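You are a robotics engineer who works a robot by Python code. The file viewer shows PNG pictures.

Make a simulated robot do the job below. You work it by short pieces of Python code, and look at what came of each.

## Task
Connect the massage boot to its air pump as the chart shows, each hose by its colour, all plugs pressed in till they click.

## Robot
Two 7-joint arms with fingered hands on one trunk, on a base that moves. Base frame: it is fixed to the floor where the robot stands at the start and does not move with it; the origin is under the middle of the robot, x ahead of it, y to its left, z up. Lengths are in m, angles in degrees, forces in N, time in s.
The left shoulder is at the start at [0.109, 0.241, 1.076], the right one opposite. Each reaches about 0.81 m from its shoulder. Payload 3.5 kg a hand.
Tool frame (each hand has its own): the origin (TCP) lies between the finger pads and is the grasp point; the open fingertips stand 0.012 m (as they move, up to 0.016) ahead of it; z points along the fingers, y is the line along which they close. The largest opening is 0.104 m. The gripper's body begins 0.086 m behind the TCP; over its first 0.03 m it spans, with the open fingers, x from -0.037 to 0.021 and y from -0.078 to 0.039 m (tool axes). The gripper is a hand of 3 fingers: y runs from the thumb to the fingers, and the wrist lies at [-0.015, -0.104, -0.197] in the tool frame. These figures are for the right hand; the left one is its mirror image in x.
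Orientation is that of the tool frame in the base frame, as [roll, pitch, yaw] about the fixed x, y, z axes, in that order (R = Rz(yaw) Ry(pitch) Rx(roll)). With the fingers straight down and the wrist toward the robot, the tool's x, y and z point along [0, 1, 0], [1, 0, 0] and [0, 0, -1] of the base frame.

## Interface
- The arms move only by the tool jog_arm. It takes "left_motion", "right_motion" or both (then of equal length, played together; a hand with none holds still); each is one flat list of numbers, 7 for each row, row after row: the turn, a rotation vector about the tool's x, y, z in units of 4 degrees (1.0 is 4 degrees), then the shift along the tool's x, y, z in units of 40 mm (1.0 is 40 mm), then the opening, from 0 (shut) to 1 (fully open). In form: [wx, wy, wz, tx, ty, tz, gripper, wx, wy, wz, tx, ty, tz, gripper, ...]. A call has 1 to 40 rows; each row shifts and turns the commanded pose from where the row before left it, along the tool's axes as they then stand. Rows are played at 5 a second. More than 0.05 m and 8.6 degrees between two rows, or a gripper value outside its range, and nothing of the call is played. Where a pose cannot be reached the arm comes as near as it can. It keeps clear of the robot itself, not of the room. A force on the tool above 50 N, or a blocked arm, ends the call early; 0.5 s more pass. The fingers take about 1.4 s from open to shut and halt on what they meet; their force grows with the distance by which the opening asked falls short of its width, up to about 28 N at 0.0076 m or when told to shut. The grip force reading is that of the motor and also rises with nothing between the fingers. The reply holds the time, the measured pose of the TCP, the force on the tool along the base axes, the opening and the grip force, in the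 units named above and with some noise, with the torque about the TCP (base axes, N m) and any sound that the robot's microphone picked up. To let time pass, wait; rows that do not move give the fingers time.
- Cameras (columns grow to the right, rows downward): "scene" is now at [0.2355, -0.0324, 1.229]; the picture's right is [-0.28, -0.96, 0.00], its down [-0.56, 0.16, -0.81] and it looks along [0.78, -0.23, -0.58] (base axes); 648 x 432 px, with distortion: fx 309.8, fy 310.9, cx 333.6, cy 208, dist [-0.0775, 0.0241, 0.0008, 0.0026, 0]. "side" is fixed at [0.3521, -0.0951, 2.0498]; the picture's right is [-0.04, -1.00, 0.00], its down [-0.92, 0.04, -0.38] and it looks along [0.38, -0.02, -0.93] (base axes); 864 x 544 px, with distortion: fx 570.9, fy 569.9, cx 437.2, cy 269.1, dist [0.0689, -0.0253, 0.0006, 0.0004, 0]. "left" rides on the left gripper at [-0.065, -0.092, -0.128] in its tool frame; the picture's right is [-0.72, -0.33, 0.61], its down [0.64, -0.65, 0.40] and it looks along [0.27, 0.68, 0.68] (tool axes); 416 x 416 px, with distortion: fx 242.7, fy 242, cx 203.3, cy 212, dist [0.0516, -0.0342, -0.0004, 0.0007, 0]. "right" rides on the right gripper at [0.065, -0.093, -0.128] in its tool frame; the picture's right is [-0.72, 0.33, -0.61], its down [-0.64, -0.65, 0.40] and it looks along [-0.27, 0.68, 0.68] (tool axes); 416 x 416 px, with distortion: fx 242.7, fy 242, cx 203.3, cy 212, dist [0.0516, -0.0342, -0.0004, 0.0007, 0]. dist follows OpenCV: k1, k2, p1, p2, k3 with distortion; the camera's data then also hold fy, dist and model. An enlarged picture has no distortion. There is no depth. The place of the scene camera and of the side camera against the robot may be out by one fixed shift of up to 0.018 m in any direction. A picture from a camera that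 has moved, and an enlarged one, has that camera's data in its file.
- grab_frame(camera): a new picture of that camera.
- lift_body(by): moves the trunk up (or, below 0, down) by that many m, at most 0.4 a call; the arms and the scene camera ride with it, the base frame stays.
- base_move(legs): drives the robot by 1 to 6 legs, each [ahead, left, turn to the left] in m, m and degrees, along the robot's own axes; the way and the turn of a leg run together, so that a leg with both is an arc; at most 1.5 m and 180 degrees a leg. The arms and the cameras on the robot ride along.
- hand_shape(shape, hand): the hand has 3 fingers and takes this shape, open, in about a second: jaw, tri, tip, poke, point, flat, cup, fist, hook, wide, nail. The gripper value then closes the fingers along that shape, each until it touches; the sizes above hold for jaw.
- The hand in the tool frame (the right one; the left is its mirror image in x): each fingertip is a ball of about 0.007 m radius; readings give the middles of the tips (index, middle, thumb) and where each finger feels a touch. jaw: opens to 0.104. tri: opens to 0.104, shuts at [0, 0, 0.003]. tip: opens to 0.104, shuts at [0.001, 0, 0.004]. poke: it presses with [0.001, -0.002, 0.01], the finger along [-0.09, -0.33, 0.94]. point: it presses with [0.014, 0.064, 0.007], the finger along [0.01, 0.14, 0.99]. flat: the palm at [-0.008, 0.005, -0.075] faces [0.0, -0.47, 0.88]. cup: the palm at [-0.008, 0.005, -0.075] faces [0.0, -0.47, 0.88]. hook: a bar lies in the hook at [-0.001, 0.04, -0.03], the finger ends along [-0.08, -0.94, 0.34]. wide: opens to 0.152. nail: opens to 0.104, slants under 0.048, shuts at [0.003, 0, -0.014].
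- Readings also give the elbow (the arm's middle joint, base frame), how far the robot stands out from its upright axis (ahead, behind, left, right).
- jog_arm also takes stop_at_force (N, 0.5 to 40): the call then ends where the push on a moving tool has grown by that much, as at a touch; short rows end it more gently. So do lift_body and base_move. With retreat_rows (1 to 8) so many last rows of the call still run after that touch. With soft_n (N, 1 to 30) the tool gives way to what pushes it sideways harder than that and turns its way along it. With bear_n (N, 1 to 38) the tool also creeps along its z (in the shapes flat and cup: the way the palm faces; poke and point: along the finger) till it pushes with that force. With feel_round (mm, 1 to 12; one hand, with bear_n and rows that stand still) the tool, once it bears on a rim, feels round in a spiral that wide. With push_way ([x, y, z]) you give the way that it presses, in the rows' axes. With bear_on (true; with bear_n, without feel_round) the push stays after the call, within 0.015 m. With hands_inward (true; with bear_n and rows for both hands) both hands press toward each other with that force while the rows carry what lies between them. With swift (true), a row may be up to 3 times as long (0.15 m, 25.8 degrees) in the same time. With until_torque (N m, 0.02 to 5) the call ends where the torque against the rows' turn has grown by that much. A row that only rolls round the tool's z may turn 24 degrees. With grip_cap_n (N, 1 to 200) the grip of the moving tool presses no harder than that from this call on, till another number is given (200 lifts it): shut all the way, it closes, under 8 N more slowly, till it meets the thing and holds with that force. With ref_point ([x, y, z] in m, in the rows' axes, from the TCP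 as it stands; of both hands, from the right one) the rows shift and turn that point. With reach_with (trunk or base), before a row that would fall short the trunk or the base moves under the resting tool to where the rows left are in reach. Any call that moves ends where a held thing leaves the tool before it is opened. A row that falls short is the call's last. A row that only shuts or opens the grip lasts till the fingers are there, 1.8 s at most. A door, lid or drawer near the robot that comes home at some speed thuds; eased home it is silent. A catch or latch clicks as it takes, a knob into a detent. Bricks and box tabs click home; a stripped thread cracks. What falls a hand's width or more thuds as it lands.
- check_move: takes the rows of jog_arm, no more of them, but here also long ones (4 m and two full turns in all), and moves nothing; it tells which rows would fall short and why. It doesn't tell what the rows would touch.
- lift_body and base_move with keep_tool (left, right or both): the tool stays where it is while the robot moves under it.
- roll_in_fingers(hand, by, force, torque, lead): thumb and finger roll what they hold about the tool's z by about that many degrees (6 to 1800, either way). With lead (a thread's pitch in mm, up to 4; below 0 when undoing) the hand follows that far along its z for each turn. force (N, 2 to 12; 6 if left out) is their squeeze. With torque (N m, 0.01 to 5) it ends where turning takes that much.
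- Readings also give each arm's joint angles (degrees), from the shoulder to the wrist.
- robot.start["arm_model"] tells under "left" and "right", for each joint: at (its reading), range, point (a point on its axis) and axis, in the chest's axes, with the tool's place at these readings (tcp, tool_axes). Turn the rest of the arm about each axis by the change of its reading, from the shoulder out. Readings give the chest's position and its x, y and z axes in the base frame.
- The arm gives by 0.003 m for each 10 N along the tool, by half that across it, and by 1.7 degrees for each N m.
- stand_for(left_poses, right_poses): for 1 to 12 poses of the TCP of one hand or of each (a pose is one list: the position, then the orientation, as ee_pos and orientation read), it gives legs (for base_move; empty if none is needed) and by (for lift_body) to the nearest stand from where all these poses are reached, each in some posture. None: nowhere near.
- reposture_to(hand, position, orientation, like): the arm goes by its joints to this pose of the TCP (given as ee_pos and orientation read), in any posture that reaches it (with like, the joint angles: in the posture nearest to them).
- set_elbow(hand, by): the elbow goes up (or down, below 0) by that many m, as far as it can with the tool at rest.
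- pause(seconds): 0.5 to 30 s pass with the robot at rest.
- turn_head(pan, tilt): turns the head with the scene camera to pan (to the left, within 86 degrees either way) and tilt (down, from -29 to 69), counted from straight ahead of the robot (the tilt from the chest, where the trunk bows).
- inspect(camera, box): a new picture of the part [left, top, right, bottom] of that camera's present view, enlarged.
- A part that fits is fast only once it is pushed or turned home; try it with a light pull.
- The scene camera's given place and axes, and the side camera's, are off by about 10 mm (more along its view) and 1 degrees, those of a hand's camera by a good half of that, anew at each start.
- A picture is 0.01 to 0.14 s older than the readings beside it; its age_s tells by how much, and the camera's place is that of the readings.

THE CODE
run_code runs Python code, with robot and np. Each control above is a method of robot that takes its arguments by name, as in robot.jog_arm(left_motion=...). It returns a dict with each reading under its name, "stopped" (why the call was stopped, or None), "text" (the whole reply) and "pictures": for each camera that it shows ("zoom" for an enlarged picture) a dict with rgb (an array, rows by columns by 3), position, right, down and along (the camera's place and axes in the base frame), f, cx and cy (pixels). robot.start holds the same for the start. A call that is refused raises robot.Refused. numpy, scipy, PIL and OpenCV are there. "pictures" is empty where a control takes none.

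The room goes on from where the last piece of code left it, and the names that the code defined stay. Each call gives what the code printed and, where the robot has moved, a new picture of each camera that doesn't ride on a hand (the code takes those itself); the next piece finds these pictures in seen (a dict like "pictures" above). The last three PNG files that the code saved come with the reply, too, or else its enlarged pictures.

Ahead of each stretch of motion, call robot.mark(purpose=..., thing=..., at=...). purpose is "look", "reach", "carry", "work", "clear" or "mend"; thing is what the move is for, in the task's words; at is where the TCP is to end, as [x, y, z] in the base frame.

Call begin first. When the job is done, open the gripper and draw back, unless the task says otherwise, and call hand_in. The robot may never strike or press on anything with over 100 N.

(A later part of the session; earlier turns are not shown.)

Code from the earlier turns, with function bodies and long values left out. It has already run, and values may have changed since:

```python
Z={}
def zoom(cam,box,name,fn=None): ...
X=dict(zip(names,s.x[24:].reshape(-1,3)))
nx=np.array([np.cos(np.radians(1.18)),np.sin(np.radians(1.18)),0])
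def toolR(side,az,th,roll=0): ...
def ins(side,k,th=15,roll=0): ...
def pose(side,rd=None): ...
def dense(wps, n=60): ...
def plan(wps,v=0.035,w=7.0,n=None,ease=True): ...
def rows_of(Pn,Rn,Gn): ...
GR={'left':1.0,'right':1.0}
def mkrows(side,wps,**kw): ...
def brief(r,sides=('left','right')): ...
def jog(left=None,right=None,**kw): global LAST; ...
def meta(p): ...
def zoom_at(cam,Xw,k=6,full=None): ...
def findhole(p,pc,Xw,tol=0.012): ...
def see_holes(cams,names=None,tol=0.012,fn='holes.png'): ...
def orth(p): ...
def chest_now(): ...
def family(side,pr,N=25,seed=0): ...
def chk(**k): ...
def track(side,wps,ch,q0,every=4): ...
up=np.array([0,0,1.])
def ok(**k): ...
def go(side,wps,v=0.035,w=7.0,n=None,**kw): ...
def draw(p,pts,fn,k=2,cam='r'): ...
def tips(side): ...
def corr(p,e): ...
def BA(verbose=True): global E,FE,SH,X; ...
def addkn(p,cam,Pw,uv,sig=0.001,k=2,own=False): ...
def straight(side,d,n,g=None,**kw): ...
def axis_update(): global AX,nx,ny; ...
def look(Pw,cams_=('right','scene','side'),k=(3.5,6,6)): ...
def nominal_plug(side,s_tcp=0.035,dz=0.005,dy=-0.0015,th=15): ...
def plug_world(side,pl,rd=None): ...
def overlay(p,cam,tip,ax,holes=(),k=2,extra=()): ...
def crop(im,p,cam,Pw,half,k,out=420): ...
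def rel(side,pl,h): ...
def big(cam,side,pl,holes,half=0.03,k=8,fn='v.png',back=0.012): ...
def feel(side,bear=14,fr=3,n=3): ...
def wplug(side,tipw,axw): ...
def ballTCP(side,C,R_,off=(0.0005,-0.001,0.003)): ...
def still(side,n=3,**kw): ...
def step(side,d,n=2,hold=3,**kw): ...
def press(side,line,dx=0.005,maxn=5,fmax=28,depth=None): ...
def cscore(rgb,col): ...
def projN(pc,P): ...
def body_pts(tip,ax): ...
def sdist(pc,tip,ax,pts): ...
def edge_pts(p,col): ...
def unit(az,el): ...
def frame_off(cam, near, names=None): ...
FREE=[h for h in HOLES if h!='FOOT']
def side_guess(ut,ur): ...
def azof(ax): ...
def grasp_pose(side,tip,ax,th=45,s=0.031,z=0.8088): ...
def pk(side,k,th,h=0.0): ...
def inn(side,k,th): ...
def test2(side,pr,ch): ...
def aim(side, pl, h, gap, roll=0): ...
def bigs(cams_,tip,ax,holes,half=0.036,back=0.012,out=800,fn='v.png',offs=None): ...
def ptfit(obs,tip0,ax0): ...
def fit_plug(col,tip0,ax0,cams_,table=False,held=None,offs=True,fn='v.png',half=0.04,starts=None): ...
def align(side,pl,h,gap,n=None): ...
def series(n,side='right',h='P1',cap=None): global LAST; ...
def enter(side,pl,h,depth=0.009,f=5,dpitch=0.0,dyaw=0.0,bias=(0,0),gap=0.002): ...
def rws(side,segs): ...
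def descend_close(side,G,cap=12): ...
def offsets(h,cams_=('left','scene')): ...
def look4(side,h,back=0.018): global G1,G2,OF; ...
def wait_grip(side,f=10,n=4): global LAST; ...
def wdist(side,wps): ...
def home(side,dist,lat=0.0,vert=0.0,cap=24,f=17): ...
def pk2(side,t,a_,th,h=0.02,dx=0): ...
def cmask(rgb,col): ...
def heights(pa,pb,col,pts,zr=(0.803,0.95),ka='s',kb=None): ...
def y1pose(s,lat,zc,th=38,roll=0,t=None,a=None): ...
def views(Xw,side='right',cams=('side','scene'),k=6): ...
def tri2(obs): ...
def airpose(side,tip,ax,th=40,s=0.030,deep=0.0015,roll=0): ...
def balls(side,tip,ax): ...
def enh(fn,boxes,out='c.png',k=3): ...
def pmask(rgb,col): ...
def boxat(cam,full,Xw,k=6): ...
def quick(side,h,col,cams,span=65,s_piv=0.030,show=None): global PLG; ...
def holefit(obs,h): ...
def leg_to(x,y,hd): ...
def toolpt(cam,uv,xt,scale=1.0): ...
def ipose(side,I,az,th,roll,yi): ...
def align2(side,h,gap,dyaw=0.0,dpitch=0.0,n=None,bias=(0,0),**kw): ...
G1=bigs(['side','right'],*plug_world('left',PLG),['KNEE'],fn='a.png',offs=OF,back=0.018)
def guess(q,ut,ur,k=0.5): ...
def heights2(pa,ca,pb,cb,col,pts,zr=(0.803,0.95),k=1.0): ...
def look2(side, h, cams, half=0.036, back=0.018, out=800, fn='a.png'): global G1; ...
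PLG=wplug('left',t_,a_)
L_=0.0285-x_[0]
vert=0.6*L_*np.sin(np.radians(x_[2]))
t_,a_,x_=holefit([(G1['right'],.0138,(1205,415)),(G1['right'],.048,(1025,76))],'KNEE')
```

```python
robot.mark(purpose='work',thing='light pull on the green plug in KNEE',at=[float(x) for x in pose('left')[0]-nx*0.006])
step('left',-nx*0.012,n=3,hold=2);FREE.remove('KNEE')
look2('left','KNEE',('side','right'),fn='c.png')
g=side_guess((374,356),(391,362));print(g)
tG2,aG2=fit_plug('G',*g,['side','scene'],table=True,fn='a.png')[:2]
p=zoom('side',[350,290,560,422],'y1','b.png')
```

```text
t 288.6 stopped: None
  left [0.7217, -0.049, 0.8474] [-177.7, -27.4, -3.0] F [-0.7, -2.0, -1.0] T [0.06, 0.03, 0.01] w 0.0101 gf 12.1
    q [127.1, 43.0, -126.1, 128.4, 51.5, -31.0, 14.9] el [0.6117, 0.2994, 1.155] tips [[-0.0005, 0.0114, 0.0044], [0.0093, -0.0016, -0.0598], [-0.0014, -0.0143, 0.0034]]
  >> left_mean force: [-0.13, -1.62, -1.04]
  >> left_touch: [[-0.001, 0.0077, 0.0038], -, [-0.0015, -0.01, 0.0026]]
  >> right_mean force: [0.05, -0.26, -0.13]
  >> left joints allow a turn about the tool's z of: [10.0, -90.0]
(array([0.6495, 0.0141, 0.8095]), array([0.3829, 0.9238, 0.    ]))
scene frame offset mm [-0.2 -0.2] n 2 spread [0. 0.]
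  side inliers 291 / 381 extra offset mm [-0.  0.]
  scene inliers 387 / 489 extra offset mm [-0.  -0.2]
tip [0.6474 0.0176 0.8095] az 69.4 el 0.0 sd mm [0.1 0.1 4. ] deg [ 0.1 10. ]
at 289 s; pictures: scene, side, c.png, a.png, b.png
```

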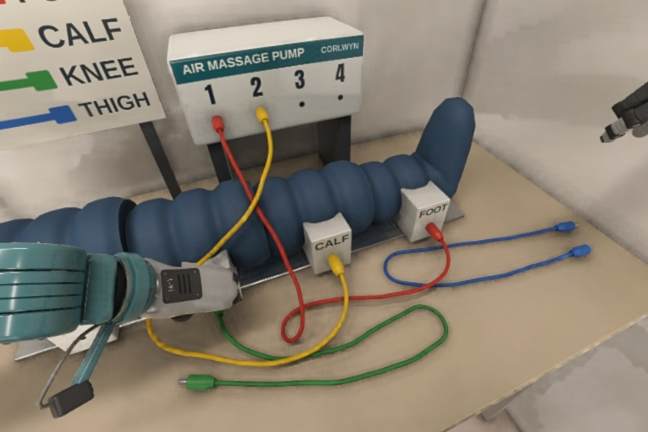

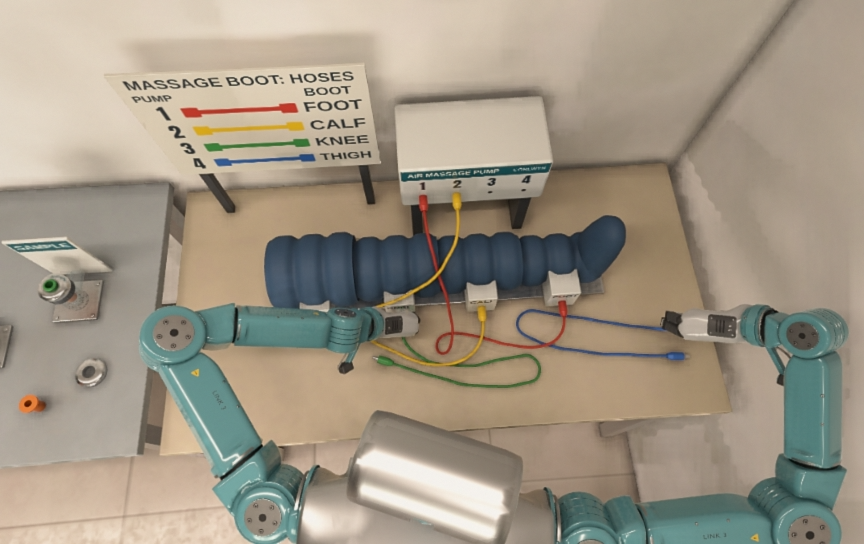

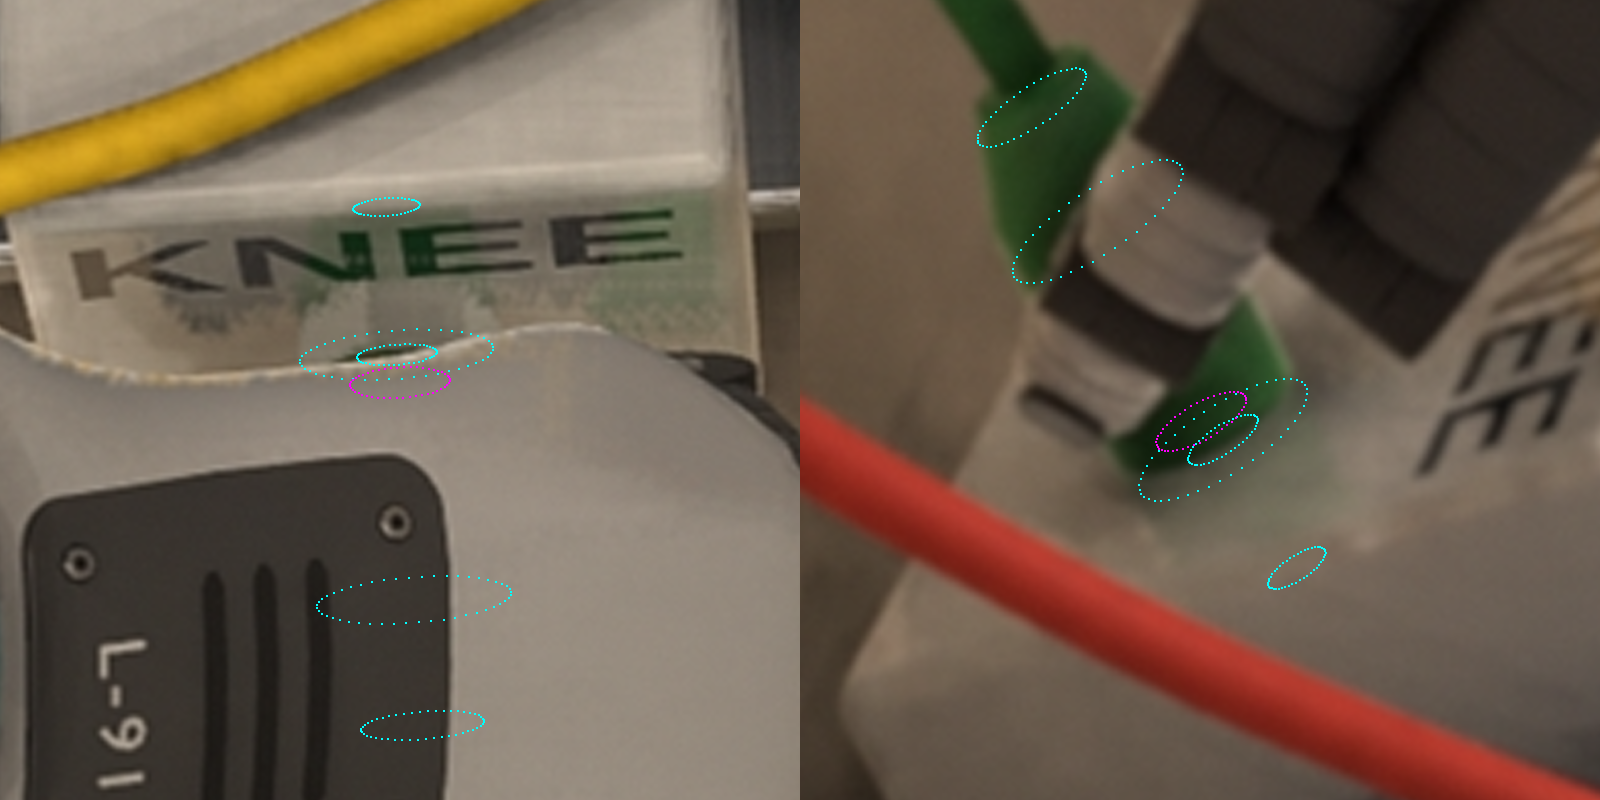

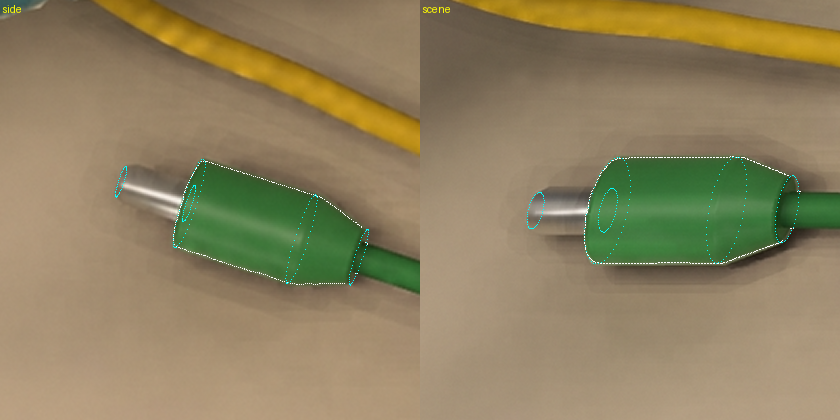

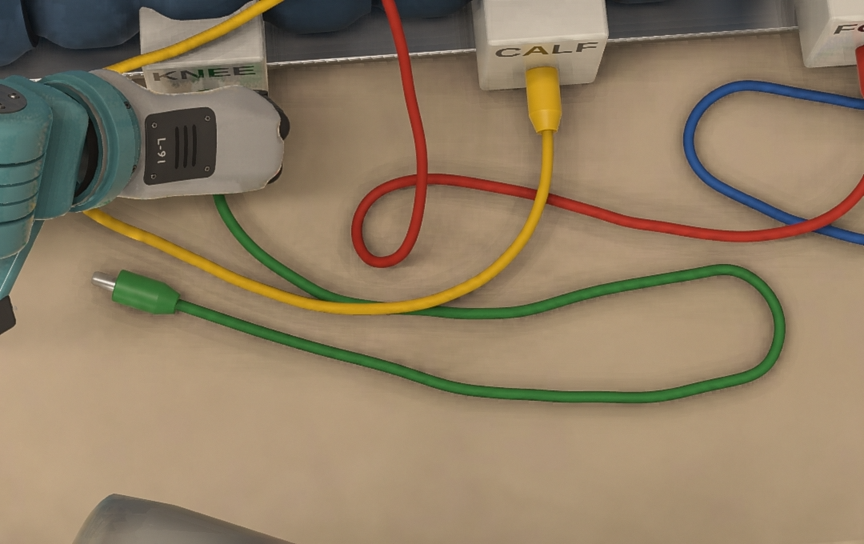

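```python
step('left',-nx*0.003-ny*0.0005-up*0.0004,n=2,hold=2)
look2('left','KNEE',('side','right'),fn='c.png')
heights2(Z['y1'],'side',zoom('scene',[130,300,310,420],'y1s','b.png'),'scene','Y',[(92,215),(130,235),(170,252),(210,270),(260,292),(330,308),(420,303)],zr=(0.803,0.88))
```

```text
t 289.8 stopped: None
  left [0.72, -0.0481, 0.8461] [-177.8, -27.6, -2.8] F [5.1, 0.0, -0.7] T [-0.02, 0.02, -0.01] w 0.0097 gf 25.8
    q [126.8, 43.2, -125.8, 128.9, 50.6, -31.6, 15.4] el [0.6083, 0.3026, 1.1487] tips [[-0.0005, 0.0114, 0.0044], [0.0093, -0.0017, -0.0588], [-0.0027, -0.0141, 0.0024]]
  >> left_mean force: [4.96, -0.52, -1.42]
  >> left_touch: [[-0.0014, 0.0092, 0.0037], -, [-0.002, -0.0089, 0.0031]]
  >> right_mean force: [0.03, 0.17, -0.26]
  >> left joints allow a turn about the tool's z of: [10.0, -90.0]
(92, 215) [(0.668, 0.012, 0.862)]
(130, 235) [(0.658, -0.006, 0.854), (0.658, -0.006, 0.855), (0.657, -0.007, 0.857)]
(170, 252) [(0.648, -0.027, 0.852), (0.648, -0.027, 0.853)]
(210, 270) [(0.639, -0.047, 0.846), (0.639, -0.047, 0.847)]
(260, 292) [(0.627, -0.072, 0.842), (0.627, -0.072, 0.843)]
(330, 308) [(0.62, -0.108, 0.829), (0.62, -0.108, 0.83)]
(420, 303) []
at 290 s; pictures: scene, side, c.png, b.png
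```

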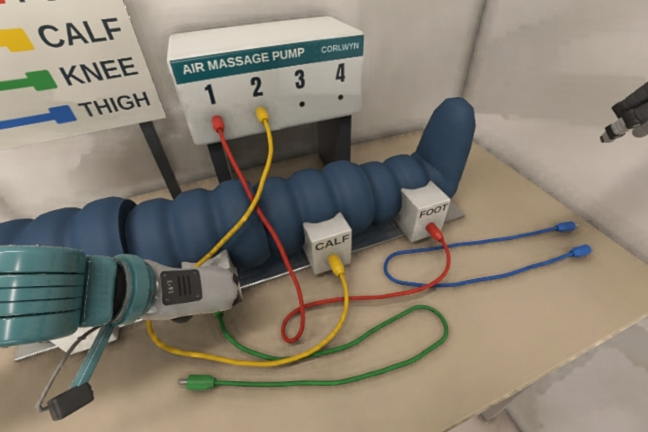

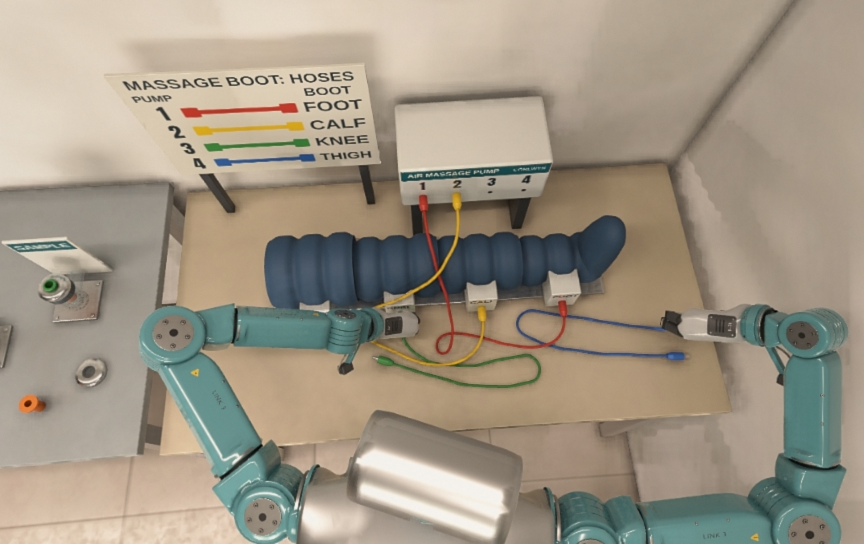

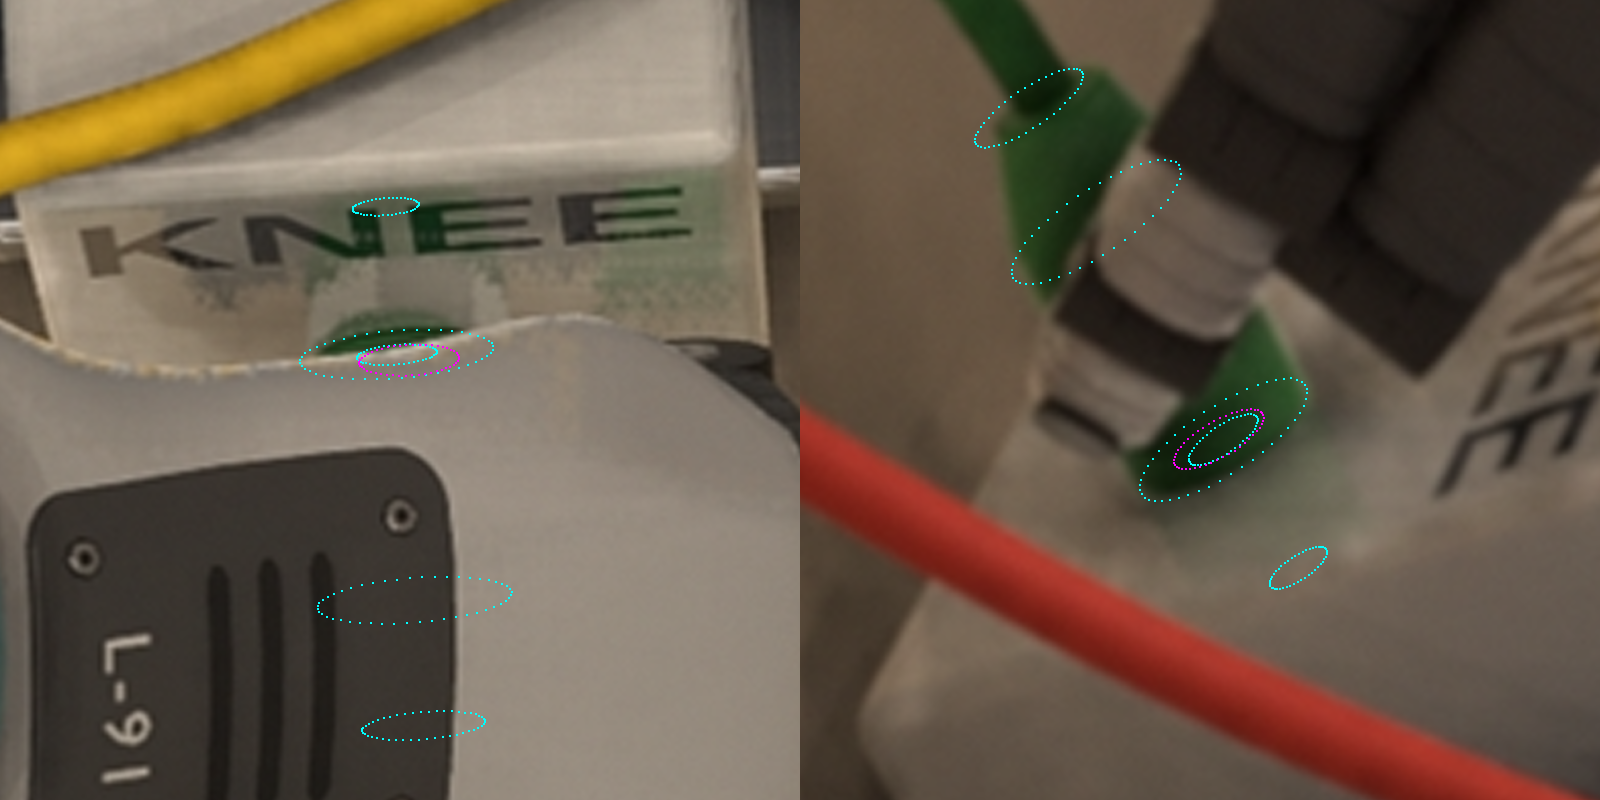

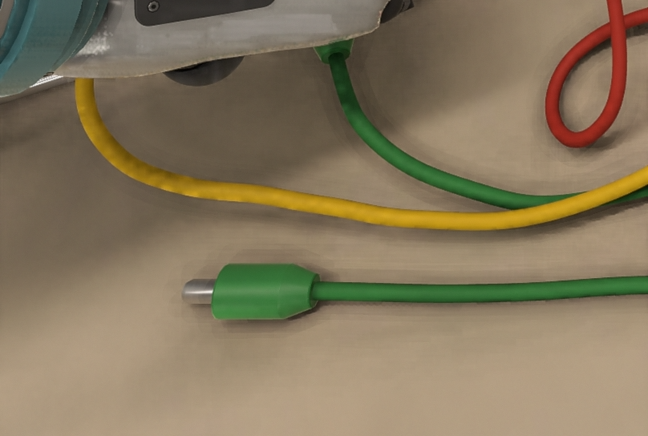

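```python
G=grasp_pose('left',tG2,aG2,46,s=0.029,z=0.8088);li=G[1][:,1]
P_,R_=pose('left')
wp=[(P_-R_[:,2]*0.03,R_,0.25),(np.array([0.675,-0.04,0.915]),toolR('left',15,32,8),0.25),(np.array([0.625,-0.01,0.90]),toolR('left',55,42,8),0.22),(G[0]-li*0.04+up*0.05,G[1],0.22),(G[0]-li*0.03+up*0.022,G[1],0.22),(G[0]-li*0.012+up*0.019,G[1],0.22),(G[0]+up*0.013,G[1],0.22)]
print(wdist('left',wp));GR['left']=0.25;rows=mkrows('left',wp,v=0.022,w=7);GR['left']=0.0;print(len(rows)//7,ok(left_motion=rows))
cn=chest_now()
for th in (25,35,45):
    for roll in (0,10): 
        R2=toolR('left',AX,th,roll);print(th,roll,test2('left',(ballTCP('left',X['P3']-nx*0.010,R2),R2),cn))
```

```text
[0.303 0.294 0.274 0.257 0.247 0.238 0.233 0.232 0.235 0.24  0.245 0.245 0.254 0.271 0.289 0.297]
left hand would fall short: row 7, 11, 12, 13, 14 (row 7: joint 4 at its end (1 is at the shoulder); short by 0.007 m and 3.0 degrees; another posture of the arm reaches the last pose; with reach_with the robot looks for a place from which the rows are in reach)
17 False
25 0 (array([116., -17., -75.,  11.,  98., -62., -63.]), 1.9, array([ 0.62, -0.01,  1.14]), -15)
25 10 (array([118., -19., -82.,  12.,  96., -65., -60.]), 16.7, array([ 0.61, -0.02,  1.14]), -29)
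35 0 (array([110.,  -3., -74.,  46.,  78., -56., -43.]), 0.0, array([0.65, 0.06, 1.11]), 20)
35 10 (array([116., -14., -81.,  27.,  86., -61., -53.]), 0.0, array([0.62, 0.01, 1.14]), 2)
45 0 (array([111.,   3., -83.,  61.,  69., -48., -31.]), 0.0, array([0.66, 0.09, 1.12]), 26)
45 10 (array([112.,  -4., -79.,  50.,  68., -58., -41.]), 0.0, array([0.65, 0.05, 1.12]), 19)
at 290 s; pictures: scene, side
```

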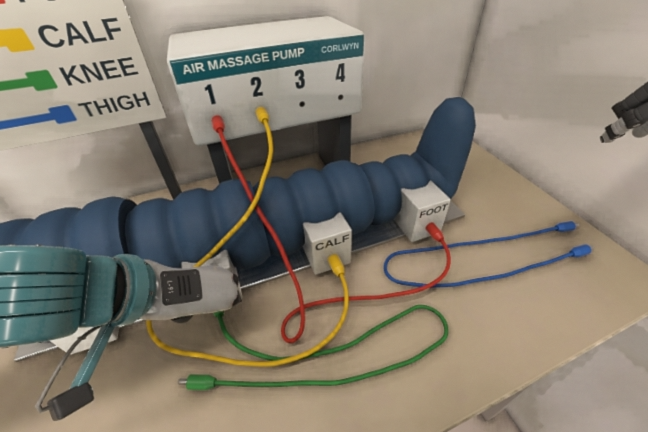

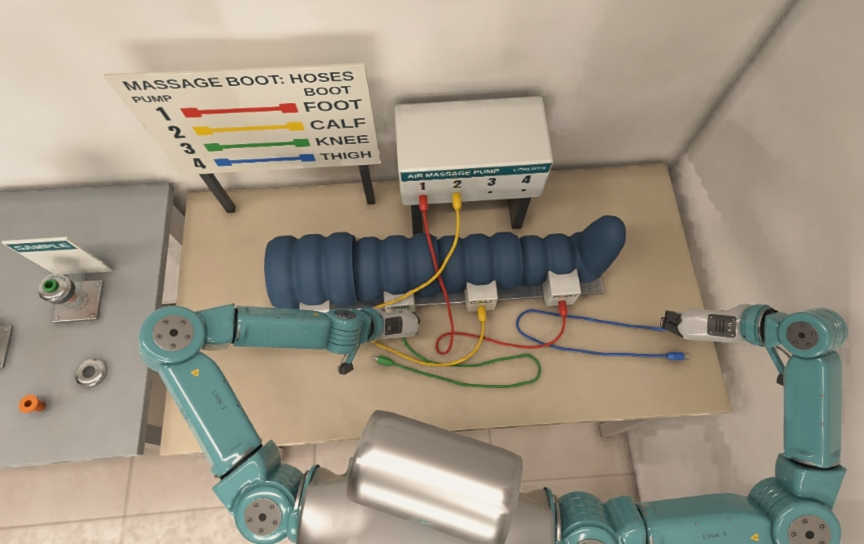

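```python
def chk(side,wp,g0=None,**kw):
    old=GR[side]
    if g0 is not None: GR[side]=g0
    rows=mkrows(side,wp,**kw);GR[side]=old
    t=robot.check_move(**{side+'_motion':rows})['text'];print(len(rows)//7,wdist(side,wp).min(),t.split('\n')[0][:260])
def g2pose(lat,z,along=0,az=None,th=46,roll=0):
    R2=toolR('left',azof(aG2) if az is None else az,th,roll);C=tG2-aG2*(0.029-along)+li*lat;C[2]=z
    return ballTCP('left',C,R2,(0.0,-0.0005,0.0035)),R2
for th in (46,40):
  for sh,dz in ((0.04,0),(0.03,0)):
    wp=[(P_-R_[:,2]*0.03,R_,0.25),(np.array([0.69,-0.055,0.91]),toolR('left',20,30,10),0.25),(np.array([0.65,-0.05,0.905]),toolR('left',62,36,10),0.22),(*g2pose(-sh,0.865,-0.025,78,th-4,5),0.22),(*g2pose(-sh*0.75,0.831,-0.012,74,th,2),0.22),(*g2pose(-0.012,0.827,-0.004,None,th),0.22),(*g2pose(0,0.821,0,None,th),0.22),(*g2pose(0,0.808,0,None,th),0.22)]
    chk('left',wp,0.25,v=0.022,w=7)
for lat in (-0.04,-0.02,0):
    print(lat,test2('left',g2pose(lat,0.83),cn))
```

```text
20 0.275 left hand would fall short: row 16, 17 (row 16: the arm would meet the robot's body; short by 0.021 m and 3.0 degrees; another posture of the arm reaches the last pose; with reach_with the robot looks for a place from which the rows are in reach)
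20 0.275 left hand would fall short: row 17 (row 17: the arm would meet the robot's body; short by 0.02 m and 4.0 degrees; another posture of the arm reaches the last pose; with reach_with the robot looks for a place from which the rows are in reach)
20 0.275 left hand would fall short: row 16, 17 (row 16: the arm would meet the robot's body; short by 0.012 m and 2.0 degrees; another posture of the arm reaches the last pose; with reach_with the robot looks for a place from which the rows are in reach)
20 0.275 every row is in reach
-0.04 (array([ 130.,  -13., -126.,  137.,   75., -100.,  119.]), 0.0, array([0.61, 0.02, 1.19]), 7)
-0.02 (array([ 130.,  -11., -127.,  134.,   73.,  -99.,  114.]), 0.0, array([0.62, 0.03, 1.19]), 10)
0 (array([ 129.,   -9., -127.,  131.,   71.,  -98.,  110.]), 0.0, array([0.62, 0.04, 1.19]), 13)
at 290 s; pictures: scene, side
```

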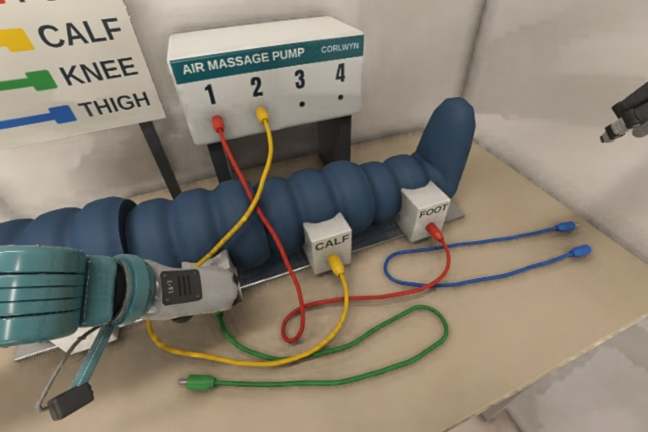

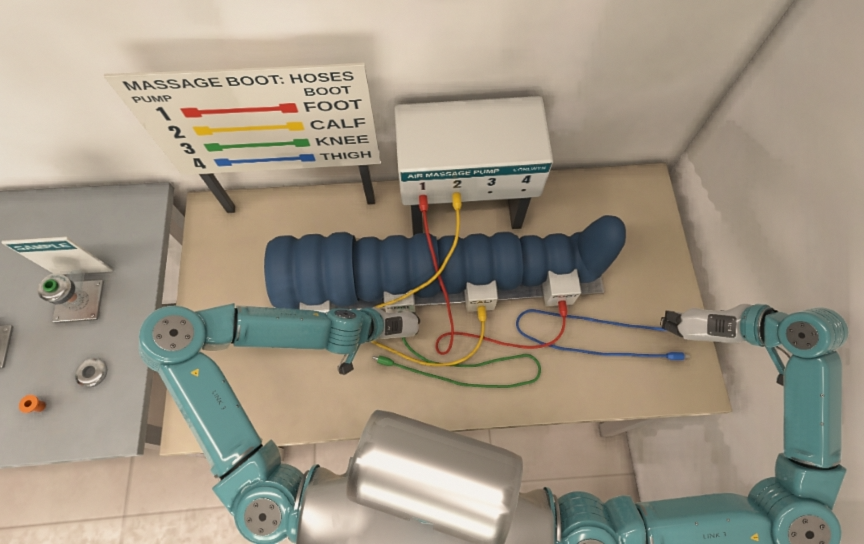

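```python
wp=[(P_-R_[:,2]*0.03,R_,0.25),(np.array([0.69,-0.06,0.912]),toolR('left',20,30,10),0.25),(np.array([0.645,-0.07,0.908]),toolR('left',62,34,12),0.22),(*g2pose(-0.022,0.876,-0.052,76,38,8),0.22),(*g2pose(-0.020,0.848,-0.033,75,42,5),0.22),(*g2pose(-0.009,0.828,-0.014,72,45,2),0.22),(*g2pose(0,0.818,-0.002,None,46),0.22)]
chk('left',wp+[(*g2pose(0,0.807,0,None,46),0.22)],0.25,v=0.022,w=7)
GR['left']=0.25;okk=ok(left_motion=mkrows('left',wp,v=0.02,w=7));GR['left']=0.0
if okk:
    robot.mark(purpose='clear',thing='green plug in KNEE',at=[float(x) for x in wp[0][0]])
    jog(left=[0,0,0]+[float(x) for x in R_.T@nx*0.002/0.04]+[0.0]+[0,0,0,0,0,0,0.25],grip_cap_n=200)
    robot.mark(purpose='reach',thing='free green plug',at=[float(x) for x in wp[-1][0]])
    go('left',wp,v=0.02,w=7)
    views(tG2-aG2*0.03+up*0.01,side='left',cams=('right','side'),k=5)
```

```text
20 0.276 every row is in reach
t 291.5 stopped: None
  left [0.7195, -0.0499, 0.846] [-177.7, -27.4, -3.0] F [-0.3, 0.2, 0.5] T [0.02, -0.02, 0.02] w 0.0245 gf 0.1
    q [126.8, 43.0, -125.8, 128.6, 51.1, -31.4, 15.2] el [0.6102, 0.2987, 1.1511] tips [[-0.0001, 0.0209, 0.0051], [0.0086, -0.0038, -0.0474], [0.0002, -0.0214, 0.0033]]
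  >> left joints allow a turn about the tool's z of: [10.0, -90.0]
t 295.9 stopped: None
  left [0.6363, -0.0136, 0.8187] [179.9, -46.0, 69.6] F [-0.2, -0.6, -0.3] T [0.0, 0.0, -0.03] w 0.0209 gf 0.1
    q [115.4, -1.1, -121.5, 129.9, 62.0, -113.1, 104.2] el [0.6518, 0.074, 1.1181] tips [[0.0001, 0.0175, 0.0038], [0.0091, -0.0041, -0.047], [0.0003, -0.0193, 0.0033]]
  >> left joints allow a turn about the tool's z of: [220.0, -50.0]
   err mm [ 0.2  0.4 -1.7] deg [-0.  -0.1  0.1]
at 296 s; pictures: scene, side, a.png, b.png, c.png
```

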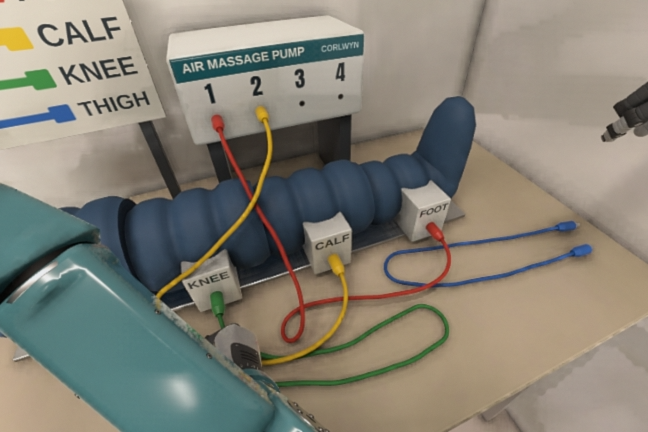

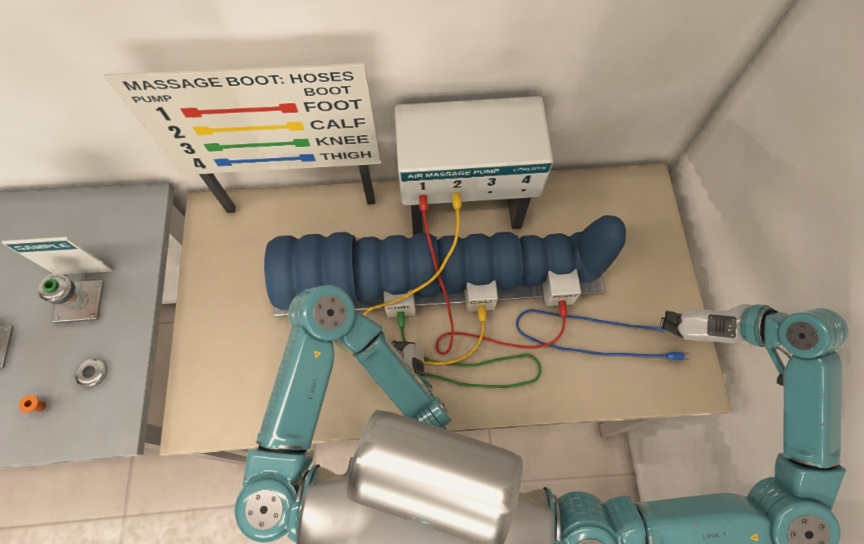

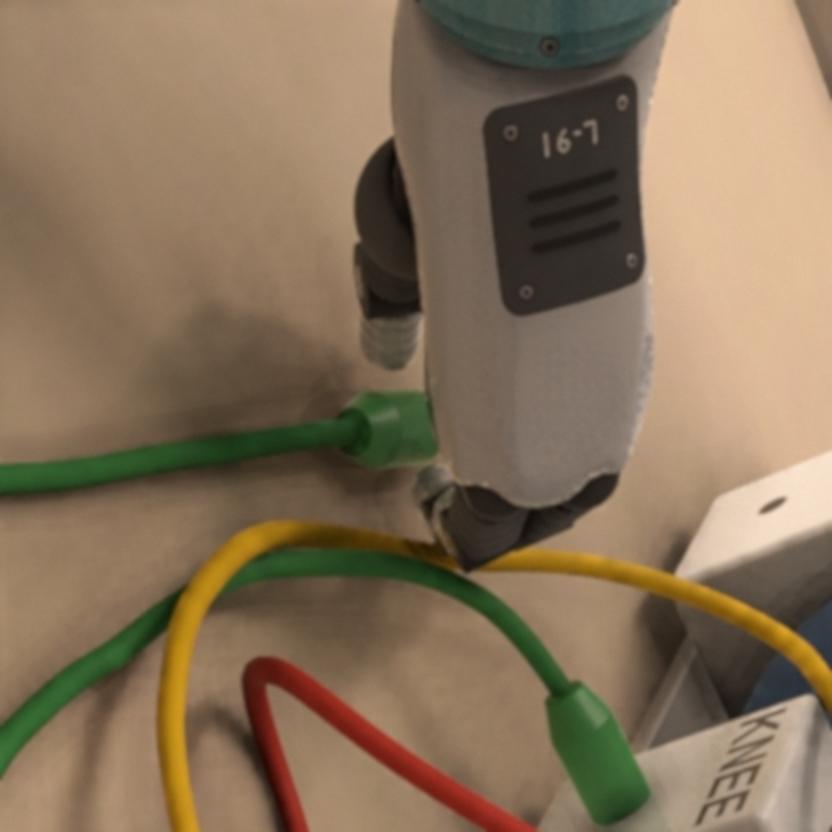

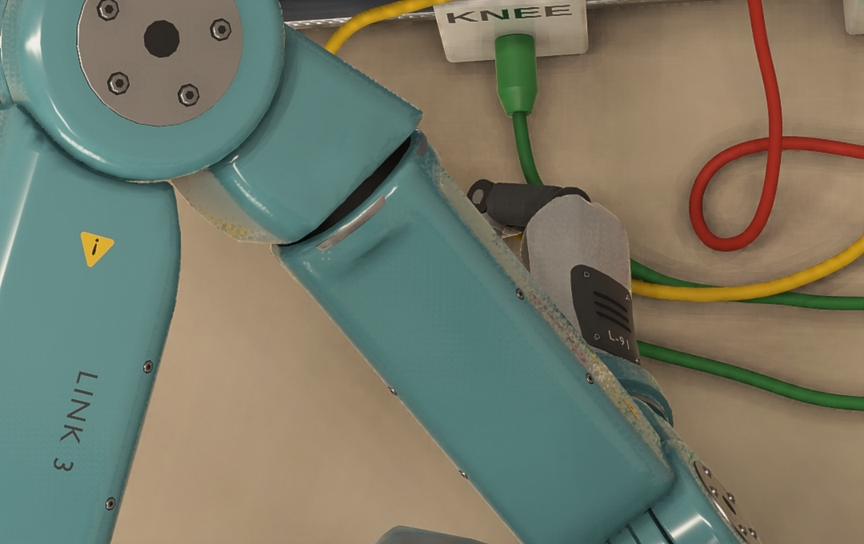

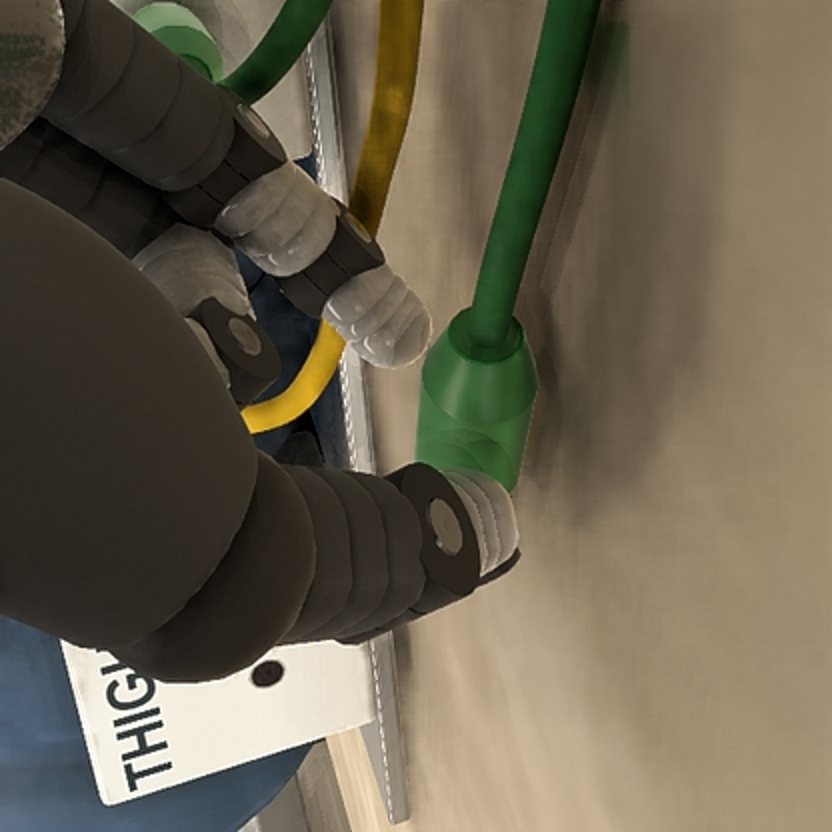

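```python
def camuv(side,P,R,Xw):
    sg=1 if side=='right' else -1
    c=P+R@np.array([0.065*sg,-0.093,-0.128])
    ax=[np.array(v) for v in (([-0.72,0.33,-0.61],[-0.64,-0.65,0.40],[-0.27,0.68,0.68]) if side=='right' else ([-0.72,-0.33,0.61],[0.64,-0.65,0.40],[0.27,0.68,0.68]))]
    d=R.T@(Xw-c);q=np.array([d@a for a in ax]);v=Xw-c
    return (2*(np.array([203,212])+242*q[:2]/q[2])).round(0),round(np.degrees(np.arcsin(v@nx/np.linalg.norm(v)))),c.round(2)
for P in ([0.80,-0.615,0.99],[0.77,-0.615,1.0]):
  for az in (-15,-30):
    for th in (20,35):
        R2=toolR('right',az,th);print(P,az,th,camuv('right',np.array(P),R2,X['P3']),camuv('right',np.array(P),R2,X['P4'])[0],test2('right',(np.array(P),R2),cn)[2:])
t_,a_=fit_plug('G',tG2,aG2,['left','right'],table=True,offs=False,fn='b.png')[:2];balls('left',t_,a_)
```

```text
[0.8, -0.615, 0.99] -15 20 (array([584., 206.]), 32, array([ 0.67, -0.68,  1.09])) [585. 257.] (array([ 0.49, -0.55,  1.12]), 2)
[0.8, -0.615, 0.99] -15 35 (array([575., 215.]), 35, array([ 0.65, -0.67,  1.06])) [568. 266.] (array([ 0.43, -0.6 ,  1.07]), 34)
[0.8, -0.615, 0.99] -30 20 (array([547.,  86.]), 35, array([ 0.66, -0.64,  1.09])) [552. 152.] (array([ 0.45, -0.59,  1.09]), 26)
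[0.8, -0.615, 0.99] -30 35 (array([571.,  85.]), 38, array([ 0.64, -0.63,  1.06])) [564. 156.] (array([ 0.4 , -0.61,  1.07]), 49)
[0.77, -0.615, 1.0] -15 20 (array([583., 237.]), 35, array([ 0.64, -0.68,  1.1 ])) [583. 287.] (array([ 0.45, -0.59,  1.11]), 20)
[0.77, -0.615, 1.0] -15 35 (array([565., 244.]), 37, array([ 0.62, -0.67,  1.07])) [558. 294.] (array([ 0.39, -0.62,  1.08]), 40)
[0.77, -0.615, 1.0] -30 20 (array([548., 122.]), 38, array([ 0.63, -0.64,  1.1 ])) [553. 185.] (array([ 0.42, -0.6 ,  1.1 ]), 34)
[0.77, -0.615, 1.0] -30 35 (array([561., 121.]), 41, array([ 0.61, -0.63,  1.07])) [555. 188.] (array([ 0.37, -0.62,  1.09]), 53)
  left inliers 278 / 426 extra offset mm [-0.3 -0.2]
  right inliers 82 / 249 extra offset mm [ 0.3 -0.4]
tip [0.6481 0.017  0.8095] az 68.1 el 0.0 sd mm [0.4 0.6 4. ] deg [ 0.2 10. ]
  ball 0 s 0.0295 lat -0.0179 up 0.0067
  ball 2 s 0.0306 lat 0.0189 up 0.0071
at 296 s; pictures: b.png
```

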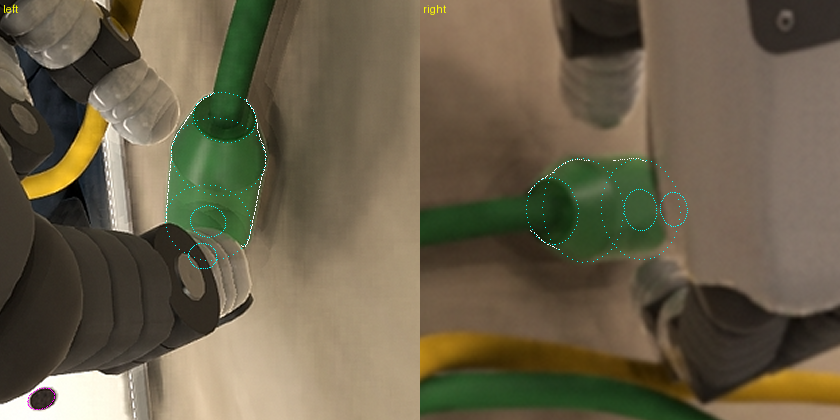

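```python
def table_pick(side,t_,a_,th,s=0.029,cap=16,bear=5,roll=0.0):
    R2=toolR(side,azof(a_),th,roll);C=t_-a_*s;C[2]=0.8092;P2=ballTCP(side,C,R2,(0,-0.0007,0.0035));g=GR[side]
    robot.mark(purpose='reach',thing='plug on the table',at=[float(x) for x in P2])
    rows=mkrows(side,[(P2,R2,g)],n=4)
    jog(**{side:rows},stop_at_force=4);balls(side,t_,a_)
    pw=[float(x) for x in R2.T@-up]
    r=jog(**{side:[0,0,0,0,0,0,g]*3+[0,0,0,0,0,0,0.0]*3},bear_n=bear,push_way=pw,grip_cap_n=cap);balls(side,t_,a_);return r
table_pick('left',t_,a_,46)
G2=bigs(['right','left'],t_,a_,[],fn='a.png',back=0.024,offs={'right':np.array([0.0009,0.0009])})
```

```text
t 297.0 stopped: None
  left [0.6375, -0.0139, 0.8139] [179.9, -45.9, 68.4] F [0.3, 0.5, 1.1] T [-0.05, 0.01, 0.02] w 0.0209 gf 0.1
    q [115.0, -1.1, -122.9, 130.2, 59.9, -112.3, 104.0] el [0.6533, 0.0755, 1.116] tips [[0.0001, 0.0175, 0.0038], [0.0091, -0.0041, -0.047], [0.0003, -0.0193, 0.0033]]
  >> left joints allow a turn about the tool's z of: [220.0, -50.0]
  ball 0 s 0.0297 lat -0.0192 up 0.0018
  ball 2 s 0.0301 lat 0.0176 up 0.0023
t 298.9 stopped: None
  left [0.638, -0.0124, 0.8104] [179.5, -46.0, 68.5] F [0.4, -0.8, 2.9] T [-0.04, -0.1, -0.03] w 0.0062 gf 16.3
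    q [114.6, -1.4, -123.4, 129.8, 59.4, -112.4, 104.2] el [0.6538, 0.0734, 1.1122] tips [[0.0004, 0.0131, 0.0051], [0.0076, -0.0035, -0.0531], [0.0006, -0.0126, 0.0033]]
  >> left_mean force: [0.83, 0.06, 4.99]
  >> left_touch: [[0.0007, 0.01, 0.006], -, [0.002, -0.0074, 0.0025]]
  >> right_mean force: [-0.14, 0.07, 0.07]
  >> left joints allow a turn about the tool's z of: [220.0, -50.0]
  ball 0 s 0.0271 lat -0.0147 up -0.0023
  ball 2 s 0.0282 lat 0.011 up -0.001
at 299 s; pictures: scene, side, a.png
```

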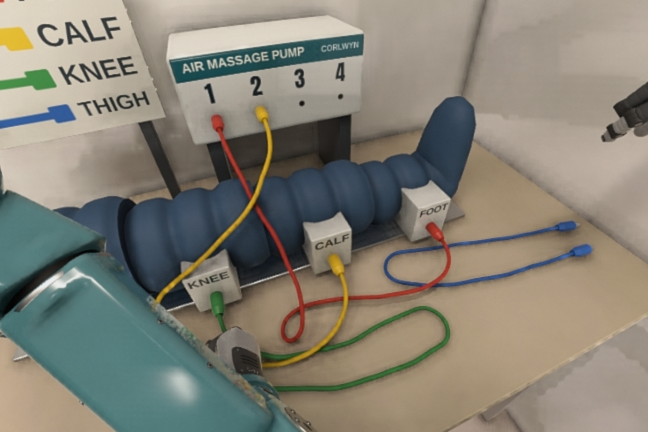

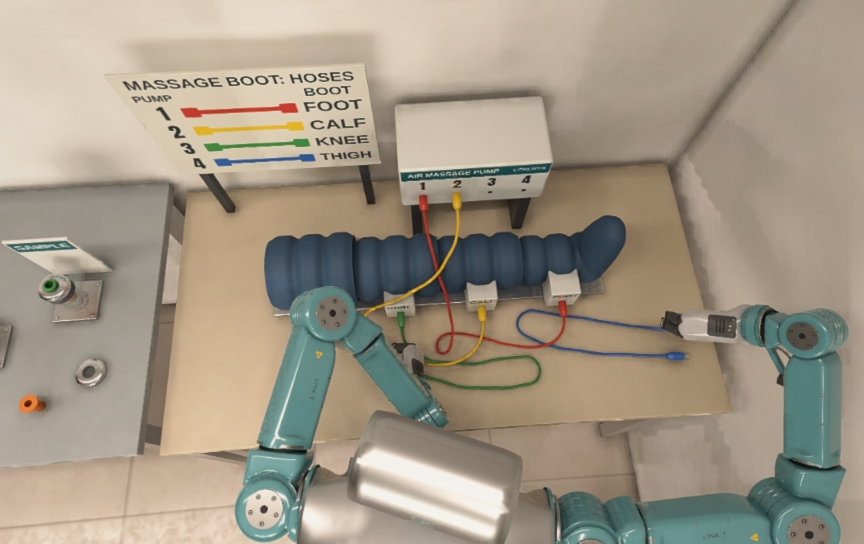

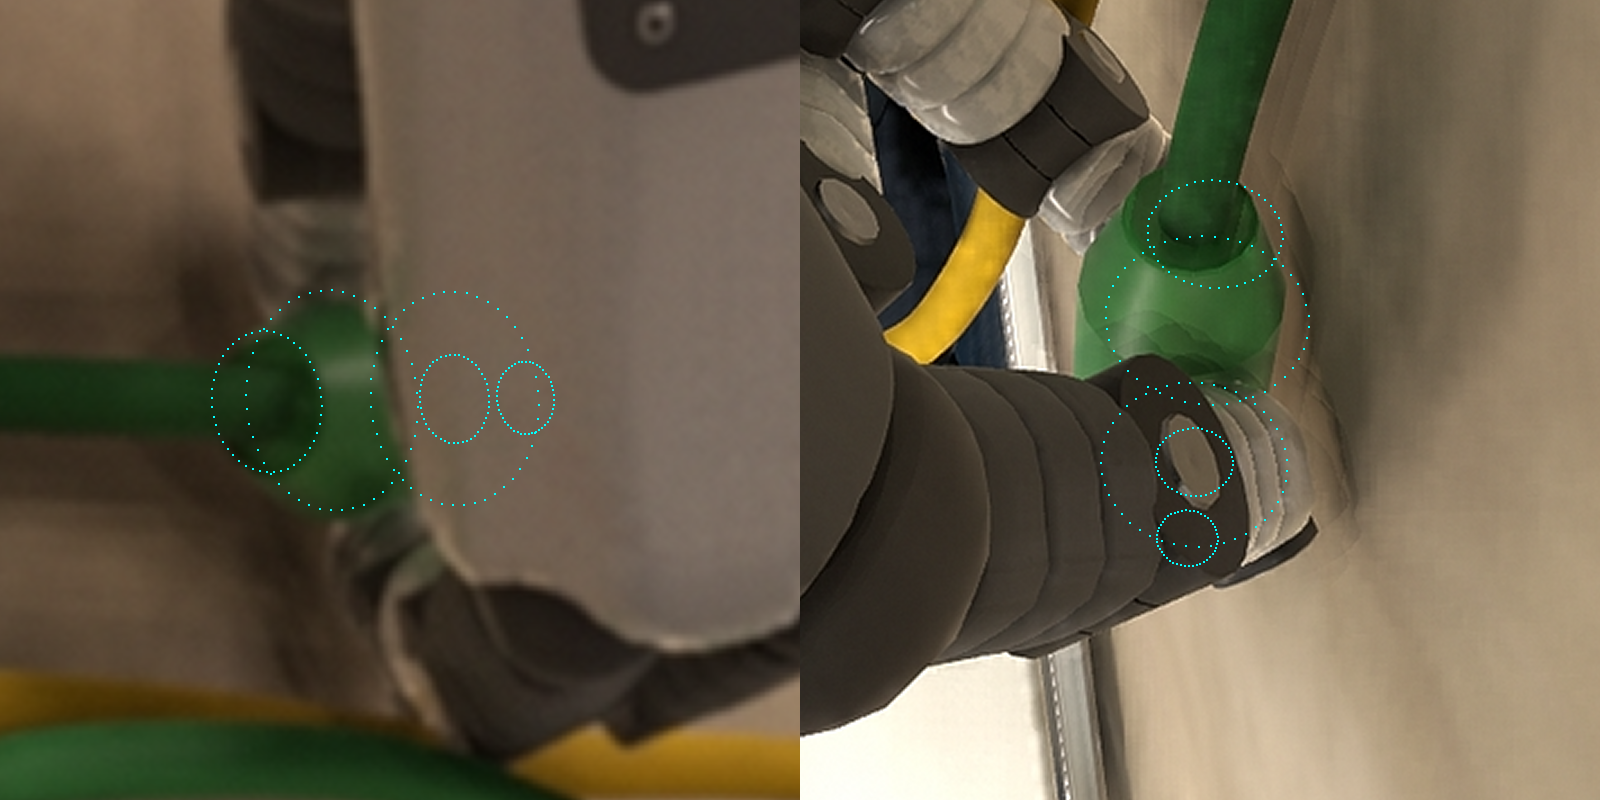

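```python
P_,R_=pose('left');c=P_+R_@np.array([0.0005,0.0,0.0035]);PLG=wplug('left',c+a_*0.028,a_)
R2=toolR('left',AX-1,41,0);P2=X['P3']-nx*0.012-R2@PLG[0];P2[2]=X['P3'][2]-0.002
wpl=[(*g2pose(-0.006,0.828,-0.012,70,45,2),0),(*g2pose(-0.014,0.862,-0.045,70,42,8),0),(np.array([0.645,-0.10,0.93]),toolR('left',55,40,10),0),(np.array([0.72,-0.19,1.005]),toolR('left',22,40,5),0),(P2-nx*0.07+up*0.012,toolR('left',AX+2,41),0),(P2,R2,0)]
rl=mkrows('left',wpl,v=0.028,w=6);n=len(rl)//7
PR=np.array([0.81,-0.615,0.99]);RR=toolR('right',-18,28)
rr=mkrows('right',[(np.array([0.72,-0.605,1.03]),toolR('right',-12,26),0.25),(PR,RR,0.25)],n=n)
print(n,wdist('left',wpl));print(ok(left_motion=rl,right_motion=rr))
```

```text
20 [0.298 0.298 0.302 0.312 0.32  0.332 0.34  0.347 0.356 0.366 0.377 0.395 0.419 0.443 0.465 0.489 0.506 0.513]
True
at 299 s; pictures: scene, side
```

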